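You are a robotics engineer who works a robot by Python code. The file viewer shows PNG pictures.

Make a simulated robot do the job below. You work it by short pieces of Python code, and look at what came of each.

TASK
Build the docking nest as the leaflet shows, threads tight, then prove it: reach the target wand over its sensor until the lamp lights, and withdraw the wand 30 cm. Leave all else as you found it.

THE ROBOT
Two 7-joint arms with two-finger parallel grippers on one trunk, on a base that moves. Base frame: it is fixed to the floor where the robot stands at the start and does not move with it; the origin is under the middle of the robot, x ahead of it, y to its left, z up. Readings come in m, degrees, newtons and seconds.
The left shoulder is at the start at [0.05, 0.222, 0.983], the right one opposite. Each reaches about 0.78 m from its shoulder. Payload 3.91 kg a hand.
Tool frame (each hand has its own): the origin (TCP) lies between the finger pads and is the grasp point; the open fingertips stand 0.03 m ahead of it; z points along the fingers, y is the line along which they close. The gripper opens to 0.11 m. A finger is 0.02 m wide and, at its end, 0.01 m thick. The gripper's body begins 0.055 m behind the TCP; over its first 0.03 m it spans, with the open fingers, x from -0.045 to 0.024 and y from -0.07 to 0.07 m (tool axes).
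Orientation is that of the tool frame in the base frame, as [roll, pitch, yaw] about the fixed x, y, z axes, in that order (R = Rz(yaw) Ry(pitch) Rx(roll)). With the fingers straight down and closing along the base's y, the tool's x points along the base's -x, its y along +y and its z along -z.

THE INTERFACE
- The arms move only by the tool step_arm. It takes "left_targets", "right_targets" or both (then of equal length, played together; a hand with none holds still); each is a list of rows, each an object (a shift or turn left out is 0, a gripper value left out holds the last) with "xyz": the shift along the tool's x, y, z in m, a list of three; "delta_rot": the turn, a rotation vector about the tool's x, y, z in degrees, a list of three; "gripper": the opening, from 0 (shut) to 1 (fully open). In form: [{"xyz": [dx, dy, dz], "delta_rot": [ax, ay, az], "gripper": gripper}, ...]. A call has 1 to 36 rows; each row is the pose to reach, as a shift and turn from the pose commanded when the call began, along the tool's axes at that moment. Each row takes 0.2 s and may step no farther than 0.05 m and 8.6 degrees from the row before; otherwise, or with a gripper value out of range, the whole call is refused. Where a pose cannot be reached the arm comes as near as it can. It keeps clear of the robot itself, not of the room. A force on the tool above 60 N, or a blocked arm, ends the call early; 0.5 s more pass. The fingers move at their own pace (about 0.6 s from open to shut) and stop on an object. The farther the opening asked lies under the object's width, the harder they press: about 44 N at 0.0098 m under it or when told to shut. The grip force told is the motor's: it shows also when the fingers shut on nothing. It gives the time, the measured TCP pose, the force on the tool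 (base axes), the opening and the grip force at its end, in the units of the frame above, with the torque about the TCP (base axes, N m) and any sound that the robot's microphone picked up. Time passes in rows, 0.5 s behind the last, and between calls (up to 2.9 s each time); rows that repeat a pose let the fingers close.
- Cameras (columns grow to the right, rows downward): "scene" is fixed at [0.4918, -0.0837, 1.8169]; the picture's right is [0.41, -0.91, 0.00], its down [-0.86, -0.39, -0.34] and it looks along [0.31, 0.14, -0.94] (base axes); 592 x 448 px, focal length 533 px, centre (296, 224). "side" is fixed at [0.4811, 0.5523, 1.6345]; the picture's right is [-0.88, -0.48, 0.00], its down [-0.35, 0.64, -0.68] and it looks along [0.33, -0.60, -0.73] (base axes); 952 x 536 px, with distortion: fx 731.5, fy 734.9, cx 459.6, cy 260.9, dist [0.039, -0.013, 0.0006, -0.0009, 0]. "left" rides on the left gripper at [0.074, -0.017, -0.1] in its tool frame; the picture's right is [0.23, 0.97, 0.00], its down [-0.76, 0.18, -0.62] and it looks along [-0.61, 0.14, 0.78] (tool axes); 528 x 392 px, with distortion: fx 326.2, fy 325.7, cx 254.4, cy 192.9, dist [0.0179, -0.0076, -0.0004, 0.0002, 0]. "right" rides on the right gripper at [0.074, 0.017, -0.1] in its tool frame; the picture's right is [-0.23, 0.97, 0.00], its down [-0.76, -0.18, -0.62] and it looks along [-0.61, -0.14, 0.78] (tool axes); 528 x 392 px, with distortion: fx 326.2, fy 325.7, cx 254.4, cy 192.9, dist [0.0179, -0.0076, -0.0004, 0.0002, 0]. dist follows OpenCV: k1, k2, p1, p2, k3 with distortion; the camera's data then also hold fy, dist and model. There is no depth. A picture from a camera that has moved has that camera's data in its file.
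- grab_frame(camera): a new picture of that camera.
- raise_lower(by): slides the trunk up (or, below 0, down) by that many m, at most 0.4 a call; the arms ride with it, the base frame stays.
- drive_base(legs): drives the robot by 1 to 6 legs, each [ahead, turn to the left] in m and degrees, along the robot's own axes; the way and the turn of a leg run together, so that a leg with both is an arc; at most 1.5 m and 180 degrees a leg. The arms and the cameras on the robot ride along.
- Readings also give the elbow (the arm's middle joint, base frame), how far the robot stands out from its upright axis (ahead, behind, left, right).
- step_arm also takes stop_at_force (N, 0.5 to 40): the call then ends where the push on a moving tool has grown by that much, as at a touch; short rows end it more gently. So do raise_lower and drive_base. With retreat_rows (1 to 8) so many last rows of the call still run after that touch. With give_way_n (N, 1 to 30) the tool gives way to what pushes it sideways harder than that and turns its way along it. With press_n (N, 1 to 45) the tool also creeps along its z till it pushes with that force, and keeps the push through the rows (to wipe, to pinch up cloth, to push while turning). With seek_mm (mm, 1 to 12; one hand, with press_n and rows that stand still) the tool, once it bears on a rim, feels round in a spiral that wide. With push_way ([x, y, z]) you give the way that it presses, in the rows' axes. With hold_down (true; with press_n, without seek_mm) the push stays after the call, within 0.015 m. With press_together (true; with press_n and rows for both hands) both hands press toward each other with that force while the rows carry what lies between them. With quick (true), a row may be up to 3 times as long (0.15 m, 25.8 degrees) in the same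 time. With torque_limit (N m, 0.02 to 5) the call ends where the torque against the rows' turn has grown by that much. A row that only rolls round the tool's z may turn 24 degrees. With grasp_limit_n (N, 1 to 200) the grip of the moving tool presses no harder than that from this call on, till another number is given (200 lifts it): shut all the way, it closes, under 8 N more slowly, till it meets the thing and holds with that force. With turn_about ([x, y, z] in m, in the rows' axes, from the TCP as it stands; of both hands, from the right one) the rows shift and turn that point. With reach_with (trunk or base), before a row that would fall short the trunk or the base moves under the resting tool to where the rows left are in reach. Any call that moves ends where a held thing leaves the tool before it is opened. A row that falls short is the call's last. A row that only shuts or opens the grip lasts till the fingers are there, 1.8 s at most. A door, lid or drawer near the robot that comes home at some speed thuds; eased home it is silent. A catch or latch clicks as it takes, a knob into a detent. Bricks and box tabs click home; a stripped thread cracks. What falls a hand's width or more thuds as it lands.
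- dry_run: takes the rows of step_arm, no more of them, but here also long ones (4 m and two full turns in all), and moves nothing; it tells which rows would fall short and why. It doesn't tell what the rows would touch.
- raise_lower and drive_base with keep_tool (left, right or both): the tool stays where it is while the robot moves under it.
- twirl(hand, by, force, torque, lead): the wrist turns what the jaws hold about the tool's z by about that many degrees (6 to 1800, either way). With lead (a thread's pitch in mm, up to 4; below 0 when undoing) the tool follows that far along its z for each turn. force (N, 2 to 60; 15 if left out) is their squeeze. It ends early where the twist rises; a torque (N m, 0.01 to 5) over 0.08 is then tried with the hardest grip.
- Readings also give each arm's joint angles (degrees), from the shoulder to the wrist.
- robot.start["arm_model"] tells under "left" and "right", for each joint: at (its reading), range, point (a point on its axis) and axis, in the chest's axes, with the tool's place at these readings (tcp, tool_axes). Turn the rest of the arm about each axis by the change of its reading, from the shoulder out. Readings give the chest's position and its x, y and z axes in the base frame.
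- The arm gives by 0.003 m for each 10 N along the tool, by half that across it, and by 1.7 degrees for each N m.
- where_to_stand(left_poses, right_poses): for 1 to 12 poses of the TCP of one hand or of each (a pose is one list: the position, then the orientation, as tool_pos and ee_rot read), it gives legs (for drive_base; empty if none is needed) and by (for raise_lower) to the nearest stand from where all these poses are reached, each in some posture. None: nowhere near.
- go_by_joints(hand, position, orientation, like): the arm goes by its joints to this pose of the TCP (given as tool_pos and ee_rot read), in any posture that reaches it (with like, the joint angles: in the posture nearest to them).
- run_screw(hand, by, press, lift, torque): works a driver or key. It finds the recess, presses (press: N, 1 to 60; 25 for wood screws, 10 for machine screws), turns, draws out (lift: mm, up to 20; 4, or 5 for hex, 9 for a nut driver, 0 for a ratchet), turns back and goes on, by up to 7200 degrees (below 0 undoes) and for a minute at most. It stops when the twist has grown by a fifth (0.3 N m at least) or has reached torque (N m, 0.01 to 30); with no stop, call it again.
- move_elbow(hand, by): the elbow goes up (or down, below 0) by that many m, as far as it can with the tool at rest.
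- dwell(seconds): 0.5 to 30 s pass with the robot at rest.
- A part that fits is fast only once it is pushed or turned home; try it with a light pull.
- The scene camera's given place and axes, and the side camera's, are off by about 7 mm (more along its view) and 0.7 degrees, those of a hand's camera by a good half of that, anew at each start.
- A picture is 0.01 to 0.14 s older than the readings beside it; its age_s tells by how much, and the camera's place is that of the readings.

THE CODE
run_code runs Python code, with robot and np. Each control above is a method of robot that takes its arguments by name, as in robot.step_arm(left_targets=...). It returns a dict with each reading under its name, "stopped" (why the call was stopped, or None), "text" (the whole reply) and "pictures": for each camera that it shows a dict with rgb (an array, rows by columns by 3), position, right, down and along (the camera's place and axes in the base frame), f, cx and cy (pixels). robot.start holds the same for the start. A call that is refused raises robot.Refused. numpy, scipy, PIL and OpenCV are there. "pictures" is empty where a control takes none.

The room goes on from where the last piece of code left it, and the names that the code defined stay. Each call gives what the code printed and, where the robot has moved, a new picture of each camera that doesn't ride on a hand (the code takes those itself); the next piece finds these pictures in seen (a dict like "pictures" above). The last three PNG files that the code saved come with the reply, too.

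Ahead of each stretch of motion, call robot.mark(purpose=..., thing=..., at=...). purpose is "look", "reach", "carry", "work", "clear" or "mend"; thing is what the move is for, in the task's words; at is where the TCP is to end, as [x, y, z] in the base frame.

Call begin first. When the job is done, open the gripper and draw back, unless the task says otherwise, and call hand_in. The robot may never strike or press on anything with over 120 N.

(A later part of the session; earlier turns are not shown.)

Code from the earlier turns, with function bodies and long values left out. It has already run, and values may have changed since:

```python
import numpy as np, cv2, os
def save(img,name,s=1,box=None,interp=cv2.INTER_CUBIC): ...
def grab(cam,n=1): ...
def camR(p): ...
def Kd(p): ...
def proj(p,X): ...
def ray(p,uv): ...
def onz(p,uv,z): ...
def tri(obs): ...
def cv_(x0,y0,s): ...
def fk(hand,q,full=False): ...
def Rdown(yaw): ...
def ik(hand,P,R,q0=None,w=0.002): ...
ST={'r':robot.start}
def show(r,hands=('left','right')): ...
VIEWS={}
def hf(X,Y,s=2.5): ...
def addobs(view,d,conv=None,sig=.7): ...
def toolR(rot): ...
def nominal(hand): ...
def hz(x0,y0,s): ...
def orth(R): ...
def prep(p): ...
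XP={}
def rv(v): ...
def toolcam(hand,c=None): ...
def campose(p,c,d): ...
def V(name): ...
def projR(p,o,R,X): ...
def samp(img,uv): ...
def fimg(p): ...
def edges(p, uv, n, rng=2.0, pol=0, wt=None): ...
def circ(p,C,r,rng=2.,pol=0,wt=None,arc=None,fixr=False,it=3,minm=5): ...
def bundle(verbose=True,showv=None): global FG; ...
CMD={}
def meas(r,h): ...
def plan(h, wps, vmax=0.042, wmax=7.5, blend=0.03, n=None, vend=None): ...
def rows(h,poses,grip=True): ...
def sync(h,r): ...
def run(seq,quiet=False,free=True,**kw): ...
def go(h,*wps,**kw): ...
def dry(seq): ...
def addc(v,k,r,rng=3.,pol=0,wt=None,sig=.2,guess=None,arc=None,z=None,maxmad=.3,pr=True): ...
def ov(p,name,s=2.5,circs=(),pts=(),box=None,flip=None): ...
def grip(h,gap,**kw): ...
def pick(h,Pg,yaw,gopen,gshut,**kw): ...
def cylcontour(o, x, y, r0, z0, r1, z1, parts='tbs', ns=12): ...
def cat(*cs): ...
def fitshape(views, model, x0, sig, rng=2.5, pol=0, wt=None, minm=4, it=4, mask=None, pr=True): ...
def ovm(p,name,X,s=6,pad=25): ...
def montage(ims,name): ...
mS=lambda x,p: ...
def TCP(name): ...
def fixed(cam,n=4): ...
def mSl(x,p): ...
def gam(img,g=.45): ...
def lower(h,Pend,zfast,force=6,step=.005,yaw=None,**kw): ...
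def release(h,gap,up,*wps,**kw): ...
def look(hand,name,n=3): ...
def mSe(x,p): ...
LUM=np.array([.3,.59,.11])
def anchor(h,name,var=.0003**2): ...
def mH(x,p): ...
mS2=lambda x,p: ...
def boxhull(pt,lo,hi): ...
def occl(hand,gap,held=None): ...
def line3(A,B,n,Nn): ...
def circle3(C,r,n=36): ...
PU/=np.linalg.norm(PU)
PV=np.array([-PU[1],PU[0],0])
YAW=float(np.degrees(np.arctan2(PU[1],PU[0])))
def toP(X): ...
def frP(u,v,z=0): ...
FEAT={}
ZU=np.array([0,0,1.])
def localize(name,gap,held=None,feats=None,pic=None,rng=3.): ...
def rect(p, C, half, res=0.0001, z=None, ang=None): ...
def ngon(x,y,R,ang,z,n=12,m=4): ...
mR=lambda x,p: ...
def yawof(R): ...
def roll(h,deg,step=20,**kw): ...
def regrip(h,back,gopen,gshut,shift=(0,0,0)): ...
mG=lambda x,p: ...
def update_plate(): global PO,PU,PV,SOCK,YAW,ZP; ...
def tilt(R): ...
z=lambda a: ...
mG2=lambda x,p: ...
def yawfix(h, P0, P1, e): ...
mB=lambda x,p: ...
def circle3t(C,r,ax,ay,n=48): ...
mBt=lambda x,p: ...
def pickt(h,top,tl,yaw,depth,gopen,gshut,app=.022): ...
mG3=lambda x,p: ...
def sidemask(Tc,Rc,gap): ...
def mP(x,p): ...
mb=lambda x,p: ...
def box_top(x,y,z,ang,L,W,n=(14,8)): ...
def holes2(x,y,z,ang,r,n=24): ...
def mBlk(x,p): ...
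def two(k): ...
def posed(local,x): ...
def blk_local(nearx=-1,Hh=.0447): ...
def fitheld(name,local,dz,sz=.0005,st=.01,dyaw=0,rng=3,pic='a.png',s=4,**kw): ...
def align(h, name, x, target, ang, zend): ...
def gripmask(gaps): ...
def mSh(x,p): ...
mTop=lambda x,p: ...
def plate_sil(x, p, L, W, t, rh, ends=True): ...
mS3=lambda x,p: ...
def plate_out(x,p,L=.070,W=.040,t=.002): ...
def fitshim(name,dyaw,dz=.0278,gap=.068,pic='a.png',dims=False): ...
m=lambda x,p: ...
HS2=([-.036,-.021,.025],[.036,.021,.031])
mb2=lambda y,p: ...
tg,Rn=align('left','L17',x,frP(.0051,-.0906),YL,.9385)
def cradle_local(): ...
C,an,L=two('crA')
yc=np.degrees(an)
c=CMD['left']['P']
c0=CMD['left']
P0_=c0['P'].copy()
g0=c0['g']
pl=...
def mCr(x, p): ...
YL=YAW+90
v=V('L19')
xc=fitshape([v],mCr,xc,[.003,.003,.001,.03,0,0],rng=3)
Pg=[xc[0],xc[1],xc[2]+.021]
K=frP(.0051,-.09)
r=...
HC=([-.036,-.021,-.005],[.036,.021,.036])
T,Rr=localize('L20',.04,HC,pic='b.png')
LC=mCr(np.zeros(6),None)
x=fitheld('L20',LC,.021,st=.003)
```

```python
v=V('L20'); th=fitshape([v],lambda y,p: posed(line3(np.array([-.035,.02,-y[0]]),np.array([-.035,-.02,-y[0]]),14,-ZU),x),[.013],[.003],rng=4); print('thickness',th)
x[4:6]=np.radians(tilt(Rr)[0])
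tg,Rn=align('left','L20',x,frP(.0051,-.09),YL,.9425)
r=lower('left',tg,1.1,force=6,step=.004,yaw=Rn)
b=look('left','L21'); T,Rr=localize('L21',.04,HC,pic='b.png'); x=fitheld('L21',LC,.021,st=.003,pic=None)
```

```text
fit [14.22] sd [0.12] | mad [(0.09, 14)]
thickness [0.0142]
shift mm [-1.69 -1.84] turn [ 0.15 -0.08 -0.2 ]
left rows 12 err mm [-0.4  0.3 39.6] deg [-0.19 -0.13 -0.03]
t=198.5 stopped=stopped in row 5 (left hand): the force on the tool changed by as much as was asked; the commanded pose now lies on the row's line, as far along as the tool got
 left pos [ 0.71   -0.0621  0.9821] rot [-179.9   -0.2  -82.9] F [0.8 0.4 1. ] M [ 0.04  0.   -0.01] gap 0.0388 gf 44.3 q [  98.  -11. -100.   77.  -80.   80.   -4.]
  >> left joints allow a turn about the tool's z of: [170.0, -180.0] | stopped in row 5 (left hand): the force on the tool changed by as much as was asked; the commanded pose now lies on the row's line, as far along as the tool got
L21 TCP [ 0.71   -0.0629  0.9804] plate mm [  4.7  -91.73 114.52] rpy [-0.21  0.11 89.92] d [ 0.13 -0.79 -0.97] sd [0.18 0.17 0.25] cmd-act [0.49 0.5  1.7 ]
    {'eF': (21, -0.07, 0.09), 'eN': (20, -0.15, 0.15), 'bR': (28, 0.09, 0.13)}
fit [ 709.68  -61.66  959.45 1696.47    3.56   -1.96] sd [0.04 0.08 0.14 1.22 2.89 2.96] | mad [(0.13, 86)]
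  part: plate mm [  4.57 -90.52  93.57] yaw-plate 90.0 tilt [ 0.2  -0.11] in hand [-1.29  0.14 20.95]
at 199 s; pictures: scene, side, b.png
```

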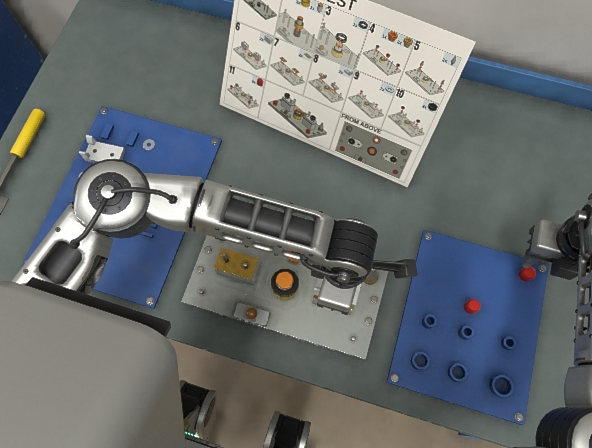

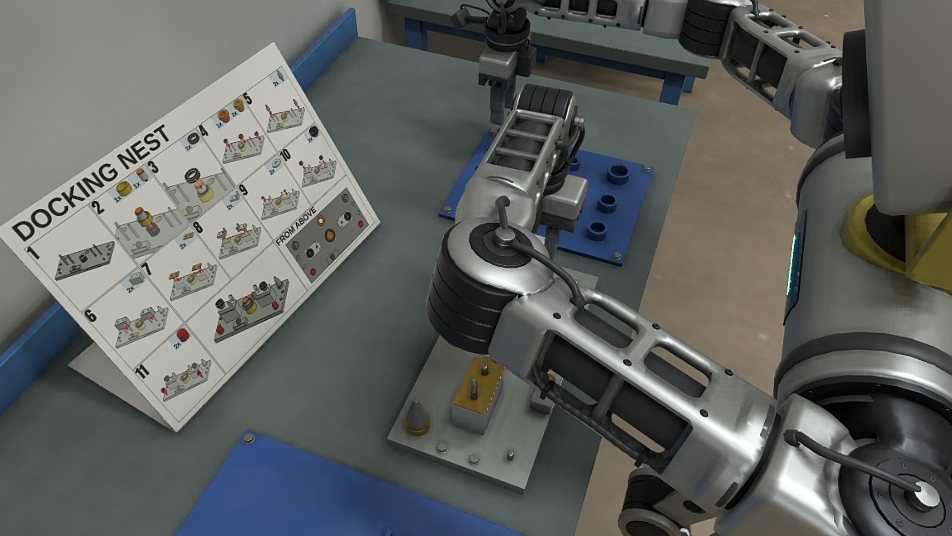

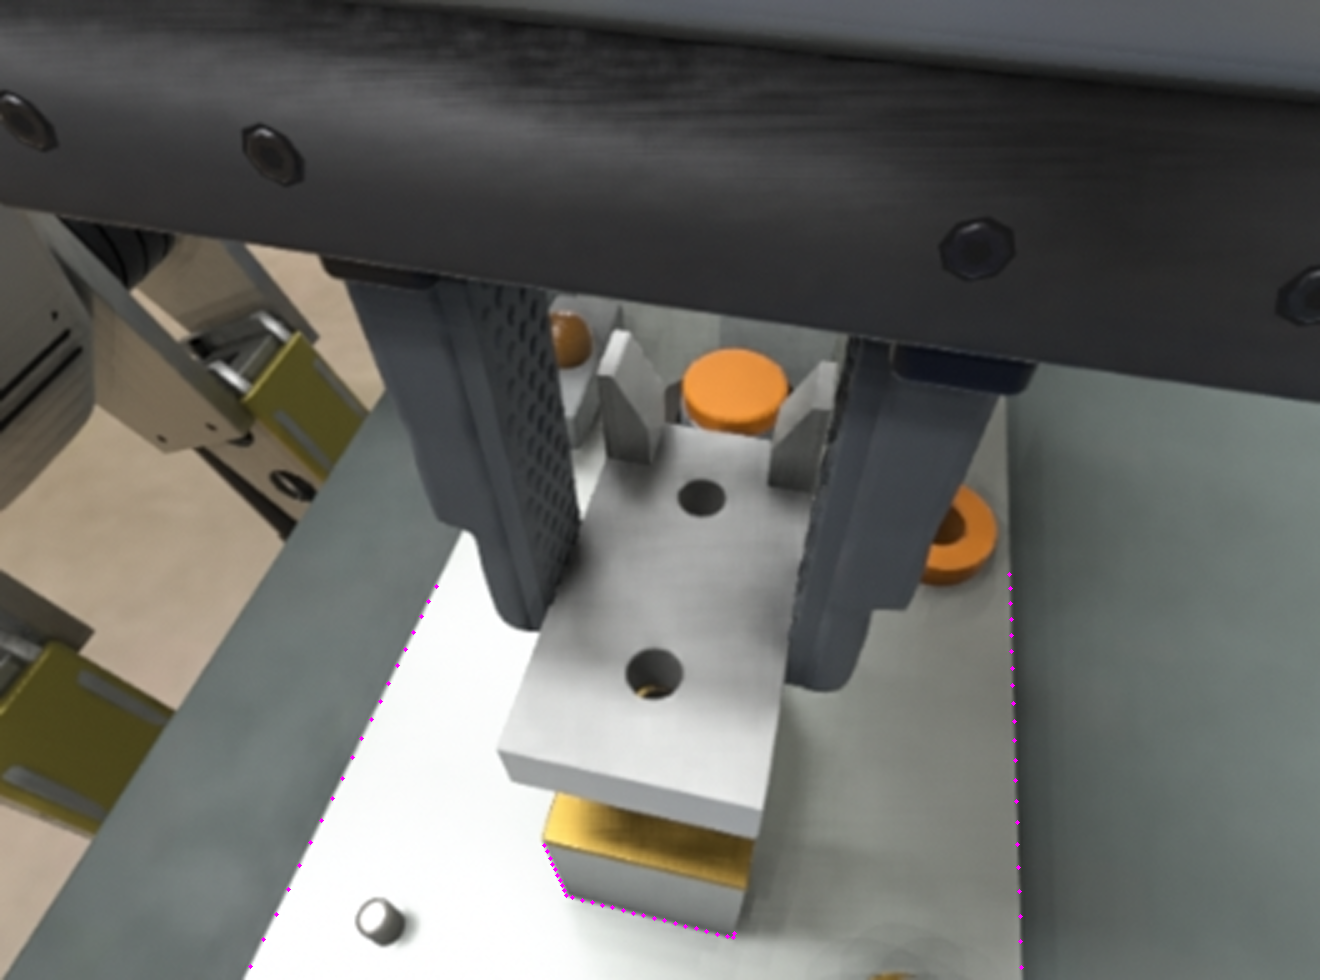

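```python
print(HC, type(LC), [np.shape(a) for a in LC])
```

```text
([-0.036, -0.021, -0.005], [0.036, 0.021, 0.036]) <class 'tuple'> [(88, 3), (88, 3), (88, 3)]
at 199 s; pictures: none, as the robot has not moved
```

```python
p=VIEWS['L21']; save(p['rgb'][::-1,::-1].copy(),'a.png',2.5)
print(x)
```

```text
[ 0.7097 -0.0617  0.9594  1.6965  0.0036 -0.002 ]
at 199 s; pictures: a.png
```

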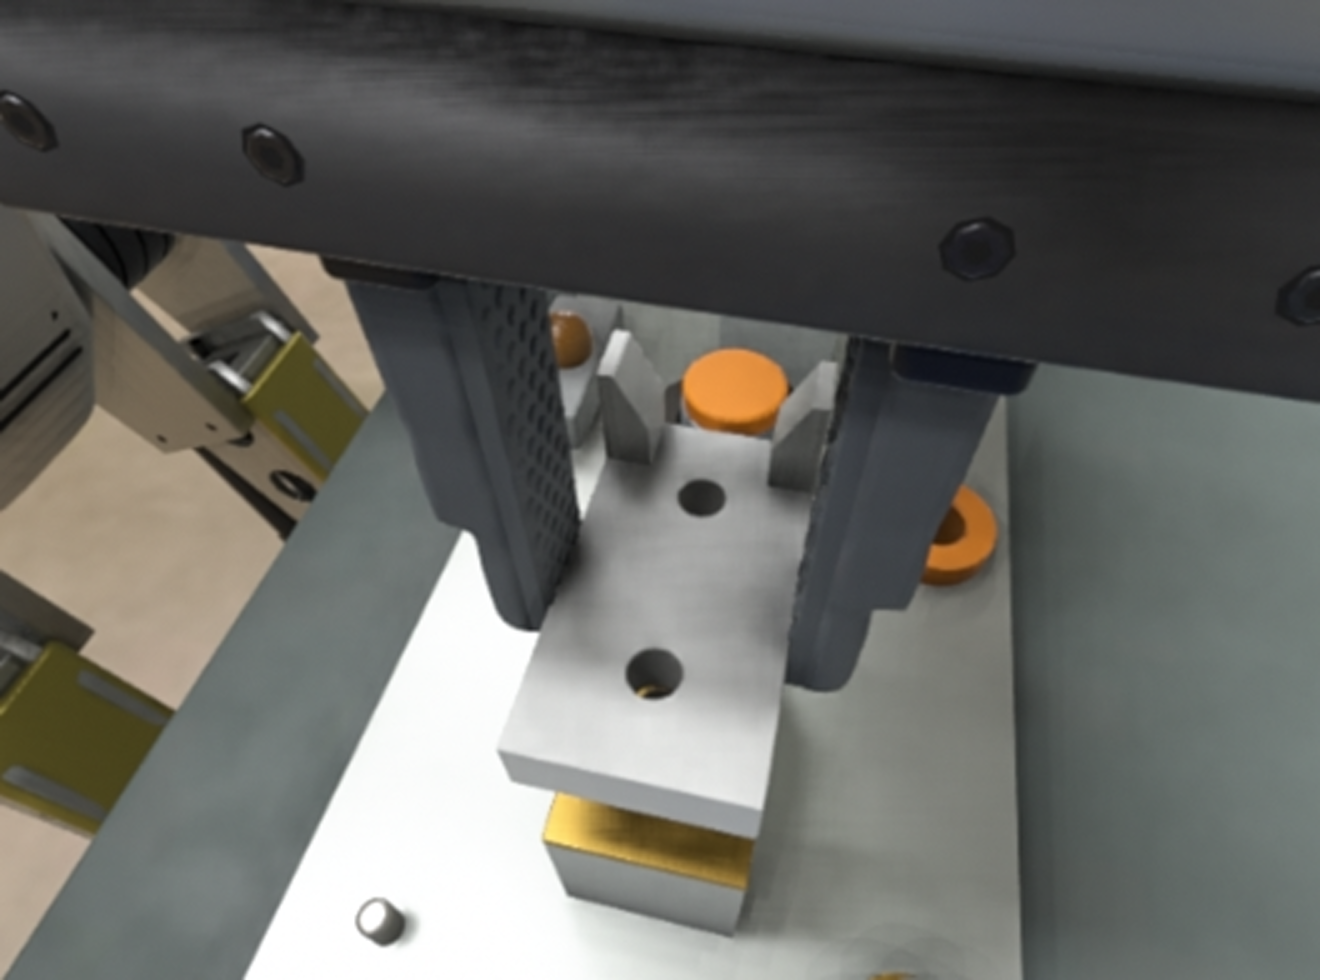

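```python
T,Rr=TCP('L21'); xx=x.copy(); xx[4:6]=np.radians(tilt(Rr)[0])
tg,Rn=align('left','L21',xx,frP(.0051,-.09),YL,.9425)
robot.mark(purpose='mend',thing='fork bracket',at=[float(a) for a in tg])
P0=CMD['left']['P'].copy()
pl=[(np.r_[tg[:2],P0[2]+.0015],Rn,None)]+[(np.r_[tg[:2],z],Rn,None) for z in np.linspace(P0[2]+.0015,tg[2],11)[1:]]
r=run({'left':pl},stop_at_force=6,free=False)
if r['stopped'] and 'on the row' in r['stopped']: CMD['left'].update(P=np.array([tg[0],tg[1],r['left_tool_pos'][2]]),R=Rn,var=.0004**2)
p=look('left','L22'); localize('L22',.0388,HC); save(p['rgb'][::-1,::-1].copy(),'a.png',2.5)
```

```text
shift mm [0.48 0.51] turn [0.2  0.06 0.  ]
left rows 11 err mm [-0.   0.  39.6] deg [ 0.27  0.24 -0.02]
t=199.8 stopped=stopped in row 4 (left hand): the force on the tool changed by as much as was asked; the commanded pose now lies on the row's line, as far along as the tool got
 left pos [ 0.7104 -0.0623  0.9821] rot [179.8   0.3 -82.9] F [ 0.6 -0.4 -1.2] M [ 0.01  0.01 -0.01] gap 0.0388 gf 43.9 q [  98.  -11. -100.   76.  -80.   81.   -4.]
  >> left joints allow a turn about the tool's z of: [160.0, -180.0] | stopped in row 4 (left hand): the force on the tool changed by as much as was asked; the commanded pose now lies on the row's line, as far along as the tool got
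L22 TCP [ 0.7105 -0.0631  0.9804] plate mm [  5.24 -92.03 114.5 ] rpy [ 0.4  -0.04 89.94] d [ 0.4  -0.88 -0.96] sd [0.18 0.17 0.25] cmd-act [-0.1   0.74  1.72]
    {'eF': (22, -0.04, 0.09), 'eN': (21, -0.17, 0.17), 'bR': (28, 0.12, 0.14)}
at 200 s; pictures: scene, side, a.png
```

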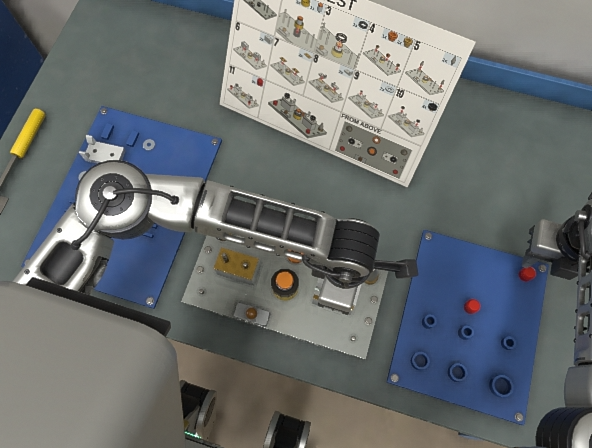

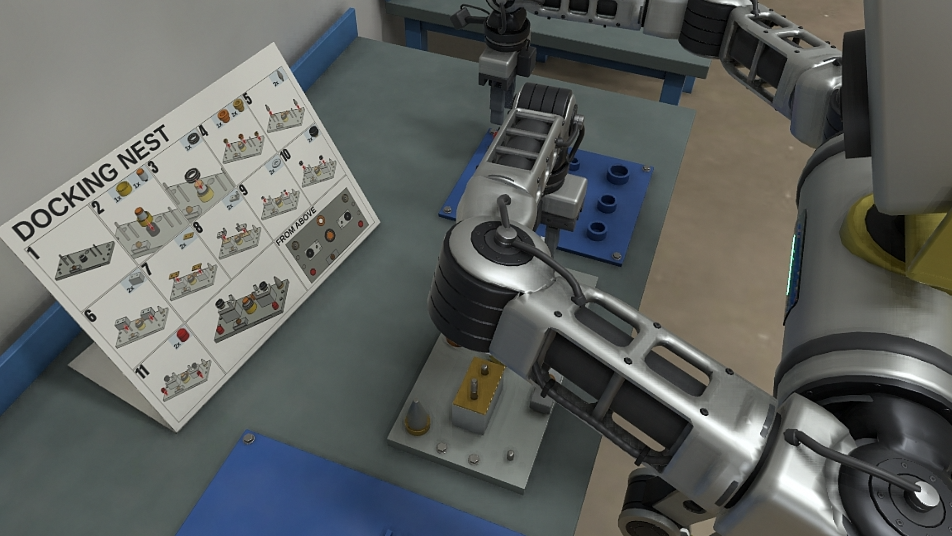

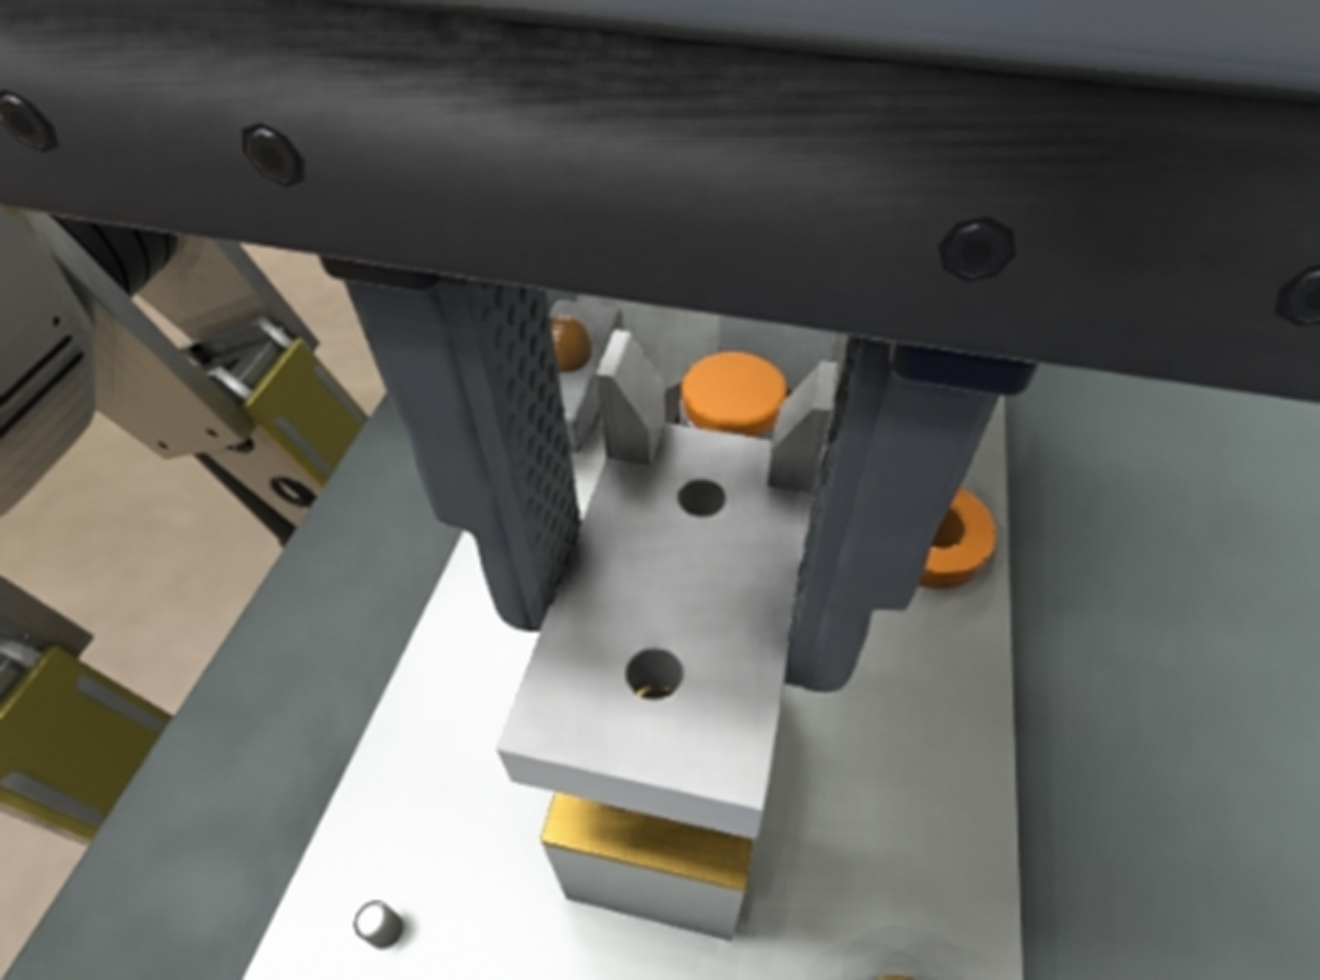

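```python
ims=[]
for nm in ['L21','L22']:
    p=VIEWS[nm]; im=p['rgb'][::-1,::-1][250:290,240:284]
    ims.append(cv2.resize(np.ascontiguousarray(gam(im) if False else im),None,fx=14,fy=14,interpolation=cv2.INTER_CUBIC))
montage(ims,'a.png')
x=fitheld('L22',LC,.021,pic='b.png')
print([k for k in VIEWS])
for k in XP:
    if k.startswith(('s','t')): print(k,np.round(toP(XP[k])*1e3,2))
```

```text
fit [ 710.15  -61.71  959.44 1696.59   13.29   -0.54] sd [0.04 0.08 0.15 1.32 2.85 6.41] | mad [(0.11, 85)]
  part: plate mm [  5.03 -90.63  93.56] yaw-plate 90.0 tilt [ 0.76 -0.03] in hand [-1.3   0.15 20.95]
['L0', 'R0', 'L1', 'R1', 'S0', 'D0', 'R2', 'L2', 'R3', 'R4', 'R5', 'R6', 'R7', 'R8', 'R9', 'R10', 'R11', 'R12', 'R13', 'R14', 'R15', 'R16', 'R17', 'R18', 'R19', 'R20', 'R21', 'R22', 'R23', 'R24', 'R25', 'R26', 'R27', 'R28', 'R29', 'R30', 'R31', 'R32', 'R33', 'R34', 'R35', 'R36', 'R37', 'R38', 'R39', 'R40', 'R41', 'L3', 'L4', 'L5', 'L6', 'L7', 'L8', 'L9', 'L10', 'L11', 'L12', 'L13', 'L14', 'L15', 'L16', 'L17', 'L18', 'L19', 'L20', 'L21', 'L22']
sLO [  4.68 107.87  80.57]
sLI [ 5.16 71.81 60.14]
sRI [  5.07 -72.07  60.14]
sRO [   5.08 -108.02   80.59]
sock [ 0.01 -0.03 29.87]
tR_FL [ 173.99 -226.18   -4.24]
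tR_FR [ 173.72 -438.77   -4.25]
tR_NR [ -94.15 -438.68   -4.24]
tR_NL [ -94.17 -225.71   -4.25]
sleeve [  94.5  -388.94   15.36]
sensor [  19.76 -399.93   44.55]
tL_FR [243.44 226.02  -4.25]
shimA_h2 [ 49.41 259.53   2.4 ]
shimA_h1 [ 48.3  296.01   0.96]
shimB_h1 [ 29.99 438.44   4.09]
shimB_h2 [ 30.19 403.01   2.42]
tL_NL [-94.23 469.61  -4.24]
at 200 s; pictures: a.png, b.png
```

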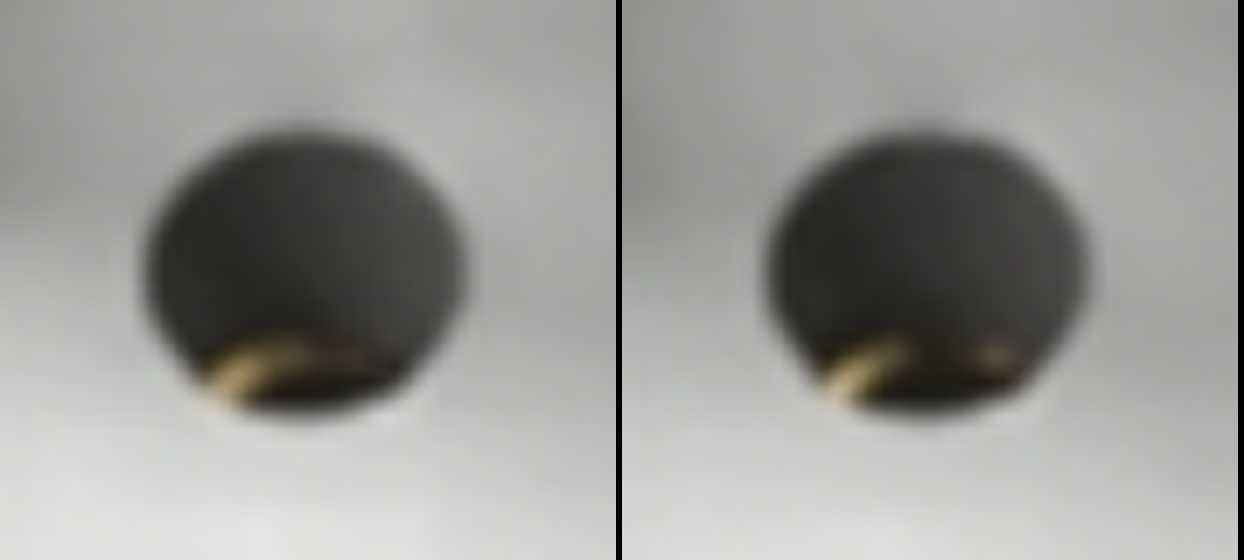

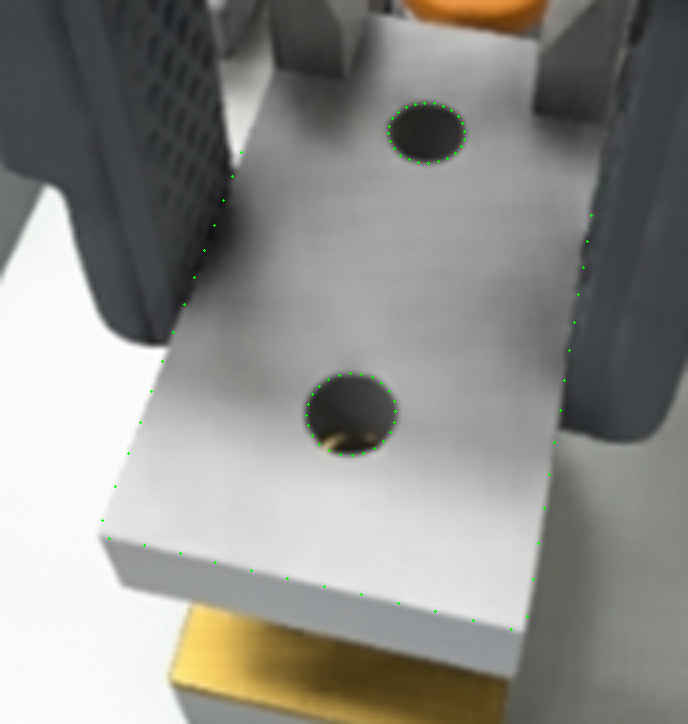

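```python
P0=CMD['left']['P'].copy(); R0=CMD['left']['R'].copy()
tg=P0+.00012*PU+.0006*PV; tg[2]=.9425
robot.mark(purpose='mend',thing='fork bracket',at=[float(a) for a in tg])
pl=[(np.r_[tg[:2],P0[2]+.001],R0,None)]+[(np.r_[tg[:2],z],R0,None) for z in np.linspace(P0[2]+.001,tg[2],11)[1:]]
r=run({'left':pl},stop_at_force=6,free=False)
if r['stopped'] and 'on the row' in r['stopped']: CMD['left'].update(P=np.array([tg[0],tg[1],r['left_tool_pos'][2]]),R=R0,var=.0004**2)
p=look('left','L23'); localize('L23',.0388,HC); save(p['rgb'][::-1,::-1].copy(),'a.png',2.5)
x=fitheld('L23',LC,.021,pic='b.png')
```

```text
left rows 11 err mm [-0.1 -0.6 39.5] deg [ 0.27  0.24 -0.02]
t=201.1 stopped=stopped in row 4 (left hand): the force on the tool changed by as much as was asked; the commanded pose now lies on the row's line, as far along as the tool got
 left pos [ 0.7104 -0.0623  0.982 ] rot [179.8   0.3 -82.9] F [-0.3 -0.2 -0.3] M [0.   0.03 0.01] gap 0.0388 gf 43.5 q [  97.  -11. -100.   76.  -80.   81.   -4.]
  >> left joints allow a turn about the tool's z of: [160.0, -180.0] | stopped in row 4 (left hand): the force on the tool changed by as much as was asked; the commanded pose now lies on the row's line, as far along as the tool got
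L23 TCP [ 0.7106 -0.0631  0.9803] plate mm [  5.33 -92.04 114.4 ] rpy [ 0.38 -0.02 89.95] d [ 0.43 -0.9  -1.  ] sd [0.18 0.17 0.25] cmd-act [-0.14  1.34  1.72]
    {'eF': (22, -0.06, 0.09), 'eN': (21, -0.2, 0.2), 'bR': (28, 0.1, 0.16)}
fit [ 710.22  -61.69  959.27 1696.74   13.85   -0.99] sd [0.04 0.08 0.16 1.35 2.92 6.44] | mad [(0.13, 86)]
  part: plate mm [  5.1  -90.61  93.39] yaw-plate 90.01 tilt [ 0.79 -0.06] in hand [-1.33  0.16 21.02]
at 201 s; pictures: scene, side, a.png, b.png
```

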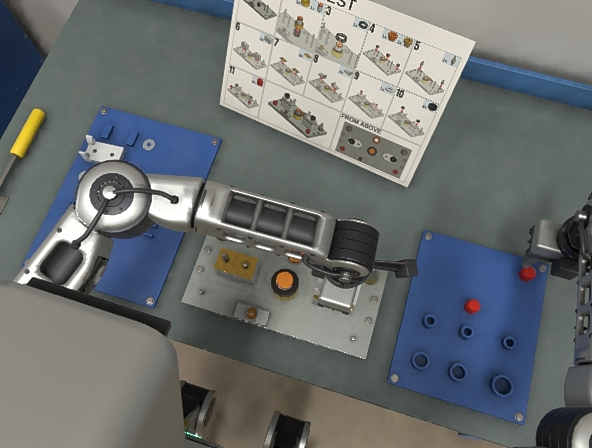

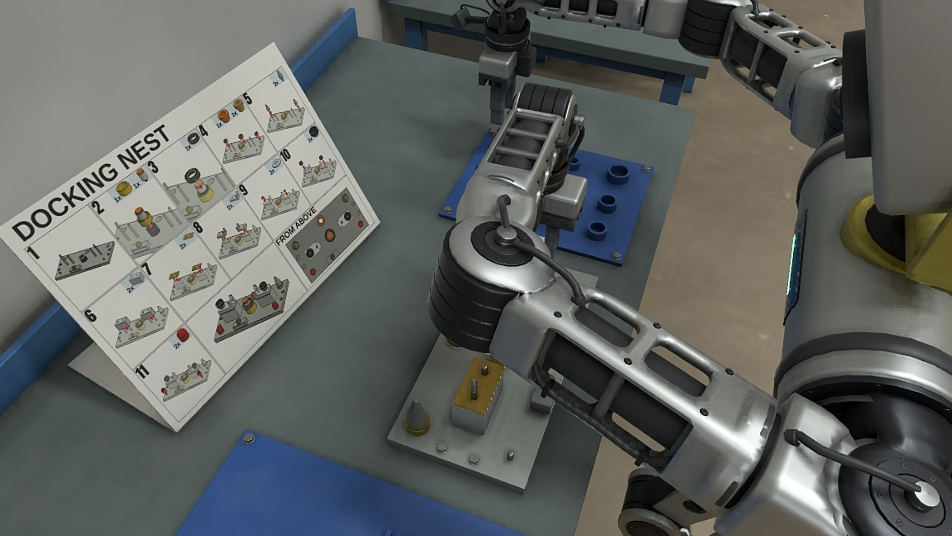

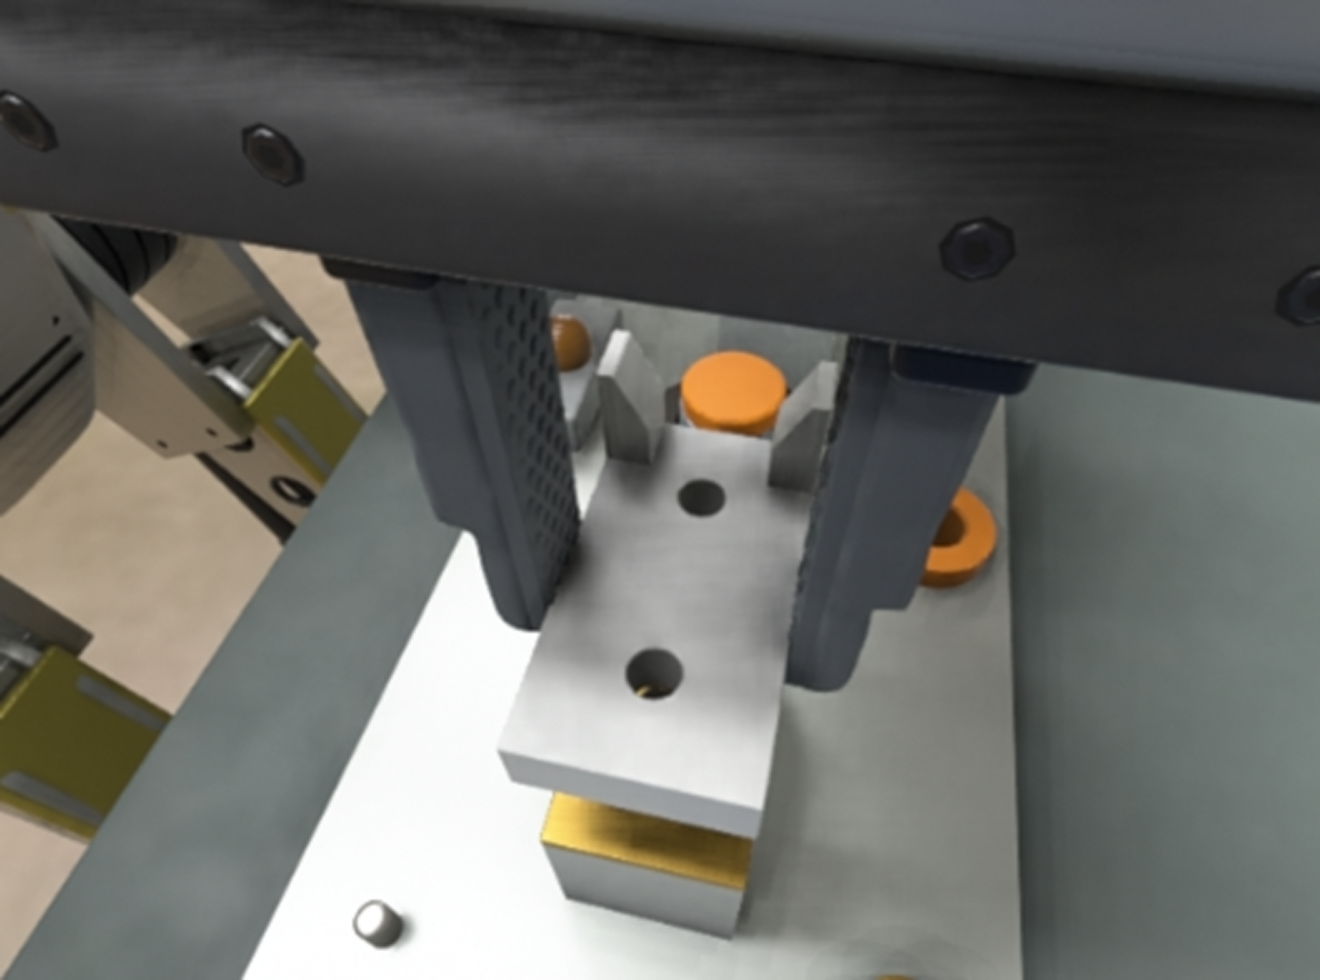

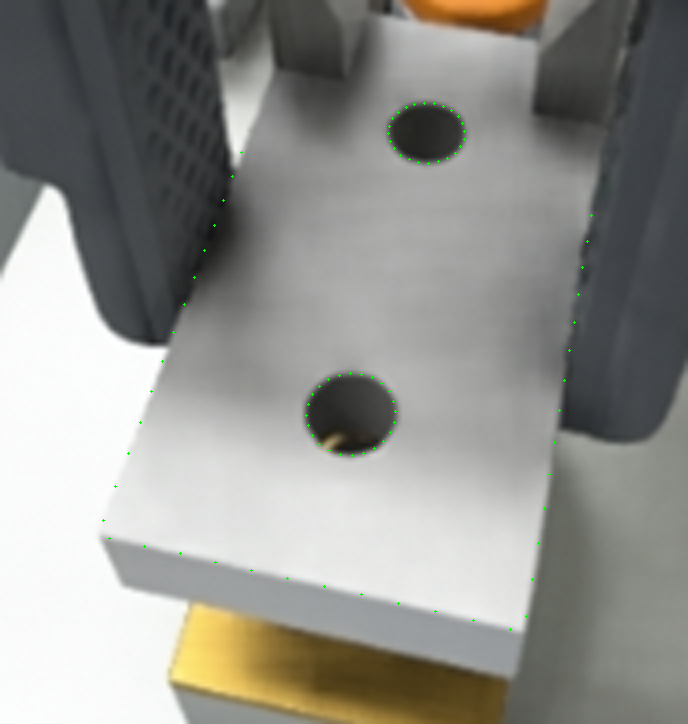

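```python
robot.mark(purpose='carry',thing='fork bracket',at=[float(tg[0]),float(tg[1]),0.948])
r=robot.step_arm(left_targets=[dict(xyz=[0,0,0])]*2,press_n=7,seek_mm=2); ST['r']=r; sync('left',r); show(r,['left'])
print(' | '.join(l for l in r['text'].split('\n') if not l.startswith(('left_','right_','clock','trunk travel','robot x','stands out','chest '))))
p=look('left','L24'); localize('L24',.0388,HC,feats=['eF','eN','bR']); save(p['rgb'][::-1,::-1].copy(),'a.png',2.5)
x=fitheld('L24',LC,.021,pic='b.png')
```

```text
t=220.1 stopped=None
 left pos [ 0.7107 -0.0623  0.9494] rot [-180.     0.1  -81.2] F [-2.1  1.9  5.4] M [-0.02  0.19 -0.22] gap 0.0388 gf 44.1 q [  94.  -12. -103.   76.  -83.   78.   -2.]
left joints allow a turn about the tool's z of: [170.0, -180.0] | the left tool went since the first touch: [-0.0005, 0.0005, 0.0001]
L24 TCP [ 0.7103 -0.0622  0.9486] plate mm [  5.16 -91.13  82.68] rpy [ 0.06 -0.09 91.57] d [ 0.22 -0.53 -1.06] sd [0.16 0.14 0.2 ] cmd-act [ 0.36 -0.11  0.85]
    {'eF': (24, -0.05, 0.08), 'eN': (18, -0.14, 0.14), 'bR': (25, 0.1, 0.15)}
fit [ 710.03  -60.96  927.64 1725.1     7.22   -2.23] sd [0.04 0.08 0.15 1.32 2.84 6.27] | mad [(0.12, 79)]
  part: plate mm [  5.01 -89.87  61.76] yaw-plate 91.64 tilt [ 0.41 -0.13] in hand [-1.23  0.13 20.91]
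at 220 s; pictures: scene, side, a.png, b.png
```

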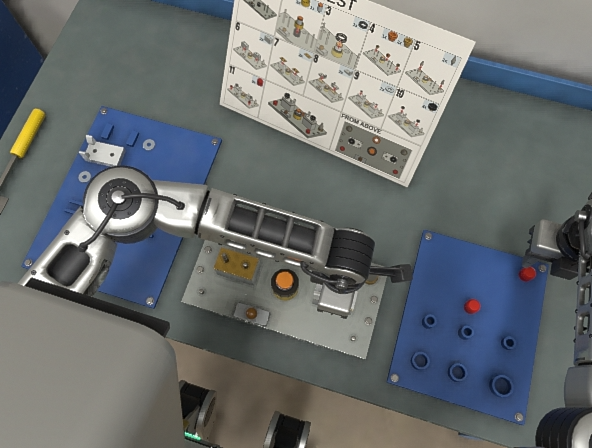

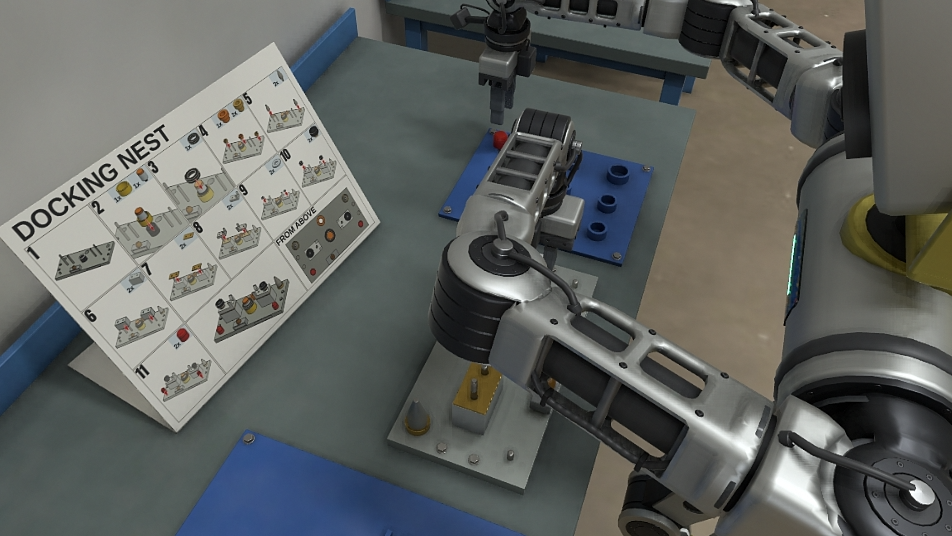

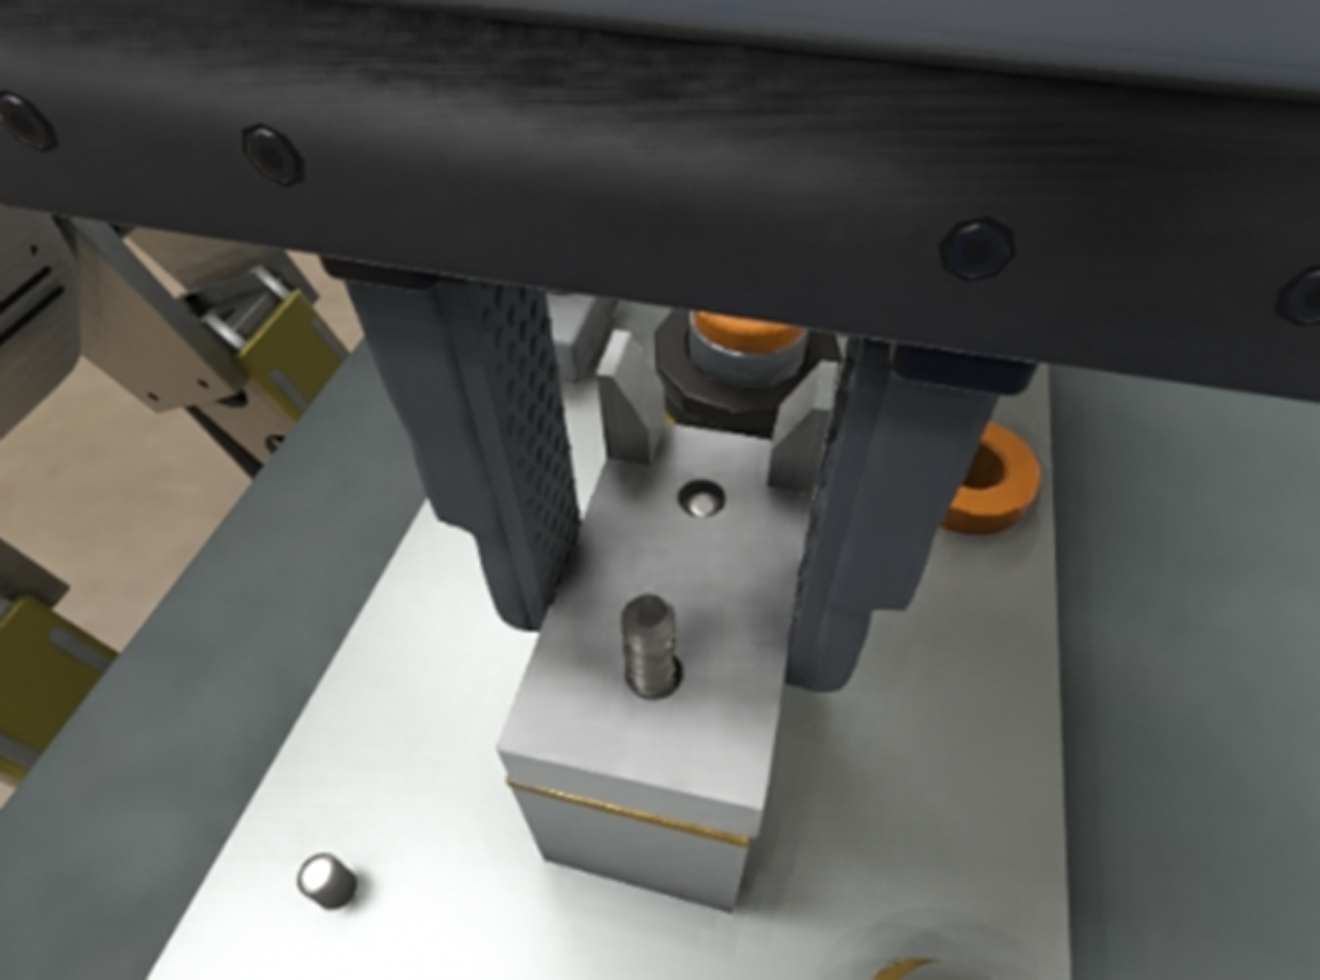

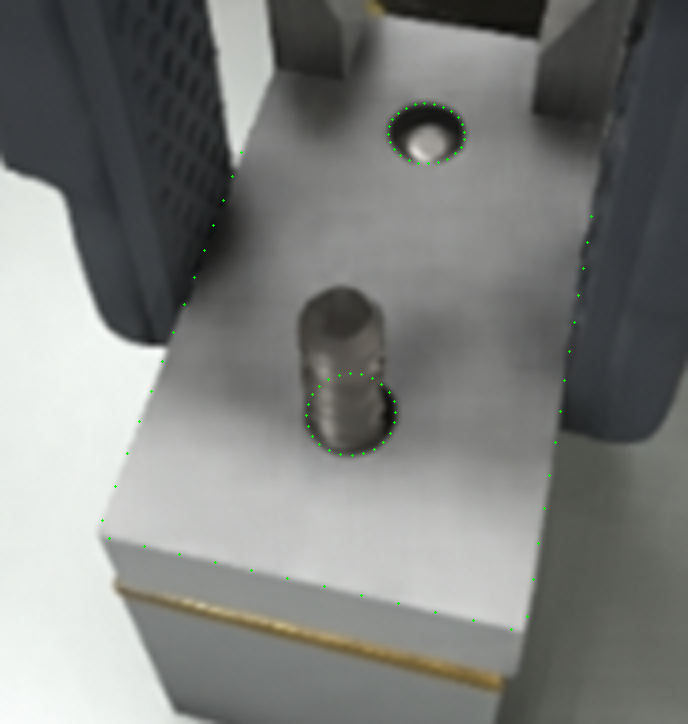

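```python
v=V('L24')
def seg(a,b,n=15): return np.linspace(a,b,n)
X=np.vstack([seg(frP(-.0149,-.125,z),frP(.0251,-.125,z)) for z in (0,.045,.047,.061)])
ovm(v,'a.png',X,7,pad=15)
print(XP['crB_h1'],XP['crB_h2'],two('crB'),XP['wA'],XP['wB'])
print(FEAT)
```

```text
[0.7866 0.4839 0.8722] [0.7934 0.4487 0.872 ] (array([0.79  , 0.4663, 0.8721]), np.float64(1.762576095105774), np.float64(0.035834616188521115)) [0.8466 0.3995 0.861 ] [0.733  0.4793 0.861 ]
{'eF': (<function <lambda> at 0x7fce9da4b560>, array([-0.3 , -0.59, -0.11])), 'eN': (<function <lambda> at 0x7fce9da4b600>, array([-0.3 , -0.59, -0.11])), 'eL': (<function <lambda> at 0x7fce9da4b6a0>, array([-0.3 , -0.59, -0.11])), 'eR': (<function <lambda> at 0x7fce9da4b740>, array([-0.3 , -0.59, -0.11])), 'sens': (<function <lambda> at 0x7fce9da4a5c0>, array([-0.3 , -0.59, -0.11])), 'grom': (<function <lambda> at 0x7fce9da482c0>, array([-0.3,  0. ,  1. ])), 'bR': (<function <lambda> at 0x7fce9d852020>, array([0.3 , 0.59, 0.11]))}
at 220 s; pictures: a.png
```

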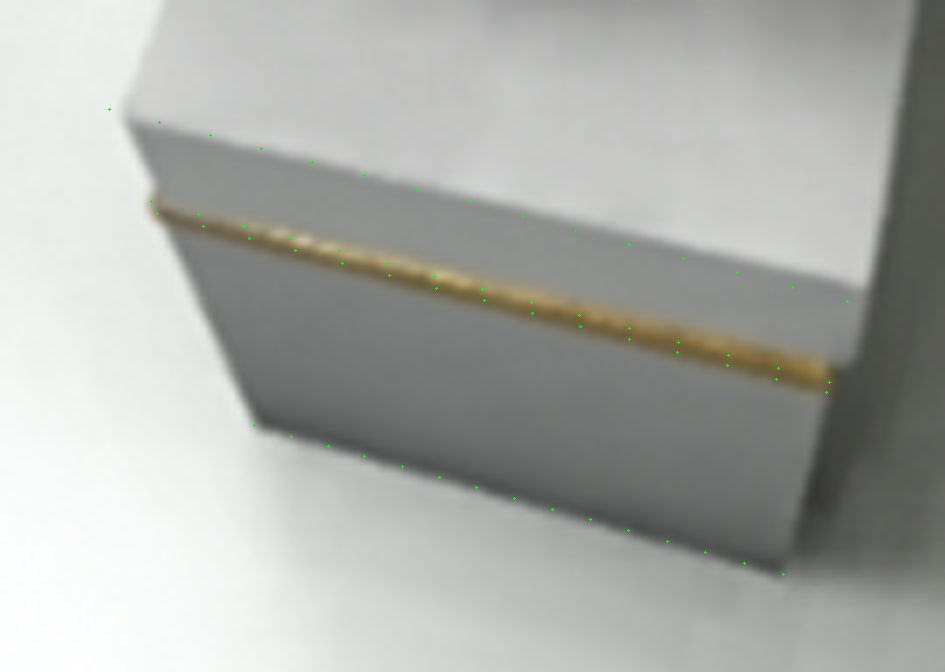

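```python
cB,aB,_=two('crB'); yB=np.degrees(aB)-90
robot.mark(purpose='clear',thing='fork bracket',at=[float(CMD['left']['P'][0]),float(CMD['left']['P'][1]),1.0])
P0=CMD['left']['P'].copy()
c=CMD['left']; R0,g0=c['R'],c['g']; c['g']=.05/.11
pl=[(P0,R0,.05/.11)]+plan('left',[(P0+[0,0,.056],),([.73,.10,1.01],75,.065),([cB[0]-.005,cB[1]-.04,.985],yB+5,.082),([cB[0],cB[1],.945],yB,.082)],vmax=.04); c['g']=g0
print(len(pl)); dry({'left':pl})
```

```text
19
every row is in reach
at 220 s; pictures: scene, side
```

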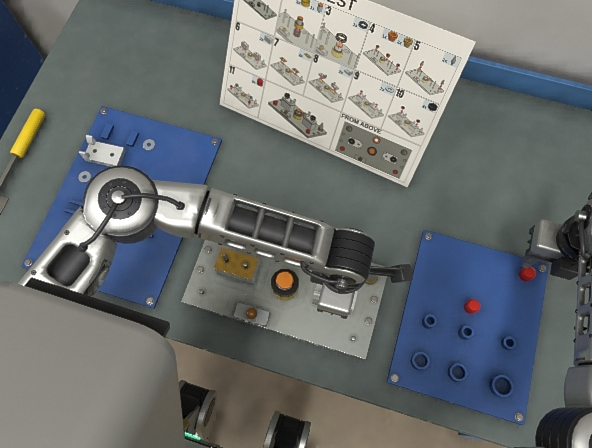

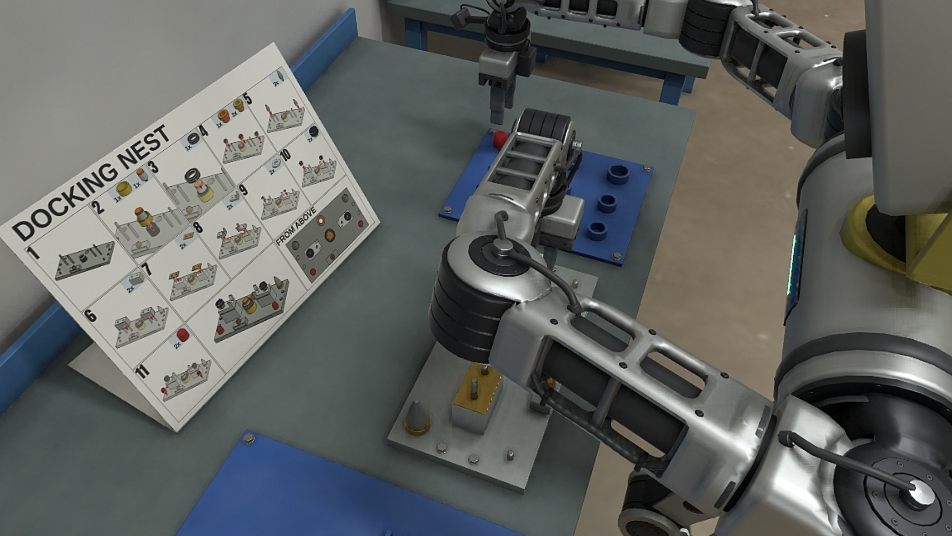

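```python
robot.mark(purpose='reach',thing='fork bracket',at=[float(cB[0]),float(cB[1]),.945])
r=run({'left':pl})
p=look('left','L25'); v=V('L25')
ov(v,'a.png',2.5,pts=[posed(LC,np.r_[cB[:2],.873,aB,0,0])[0]])
```

```text
left rows 19 err mm [ 6.5 -2.  -0.7] deg [-0.04 -0.31 -0.59]
t=224.9 stopped=None
 left pos [0.7965 0.4643 0.9443] rot [-179.9    0.3 -169.6] F [-0.2 -0.3  0. ] M [ 0.02 -0.03 -0.03] gap 0.0816 gf 0.0 q [  91.   52. -100.   71.  -87.   80. -158.]
  >> left joints allow a turn about the tool's z of: [10.0, -330.0]
at 225 s; pictures: scene, side, a.png
```

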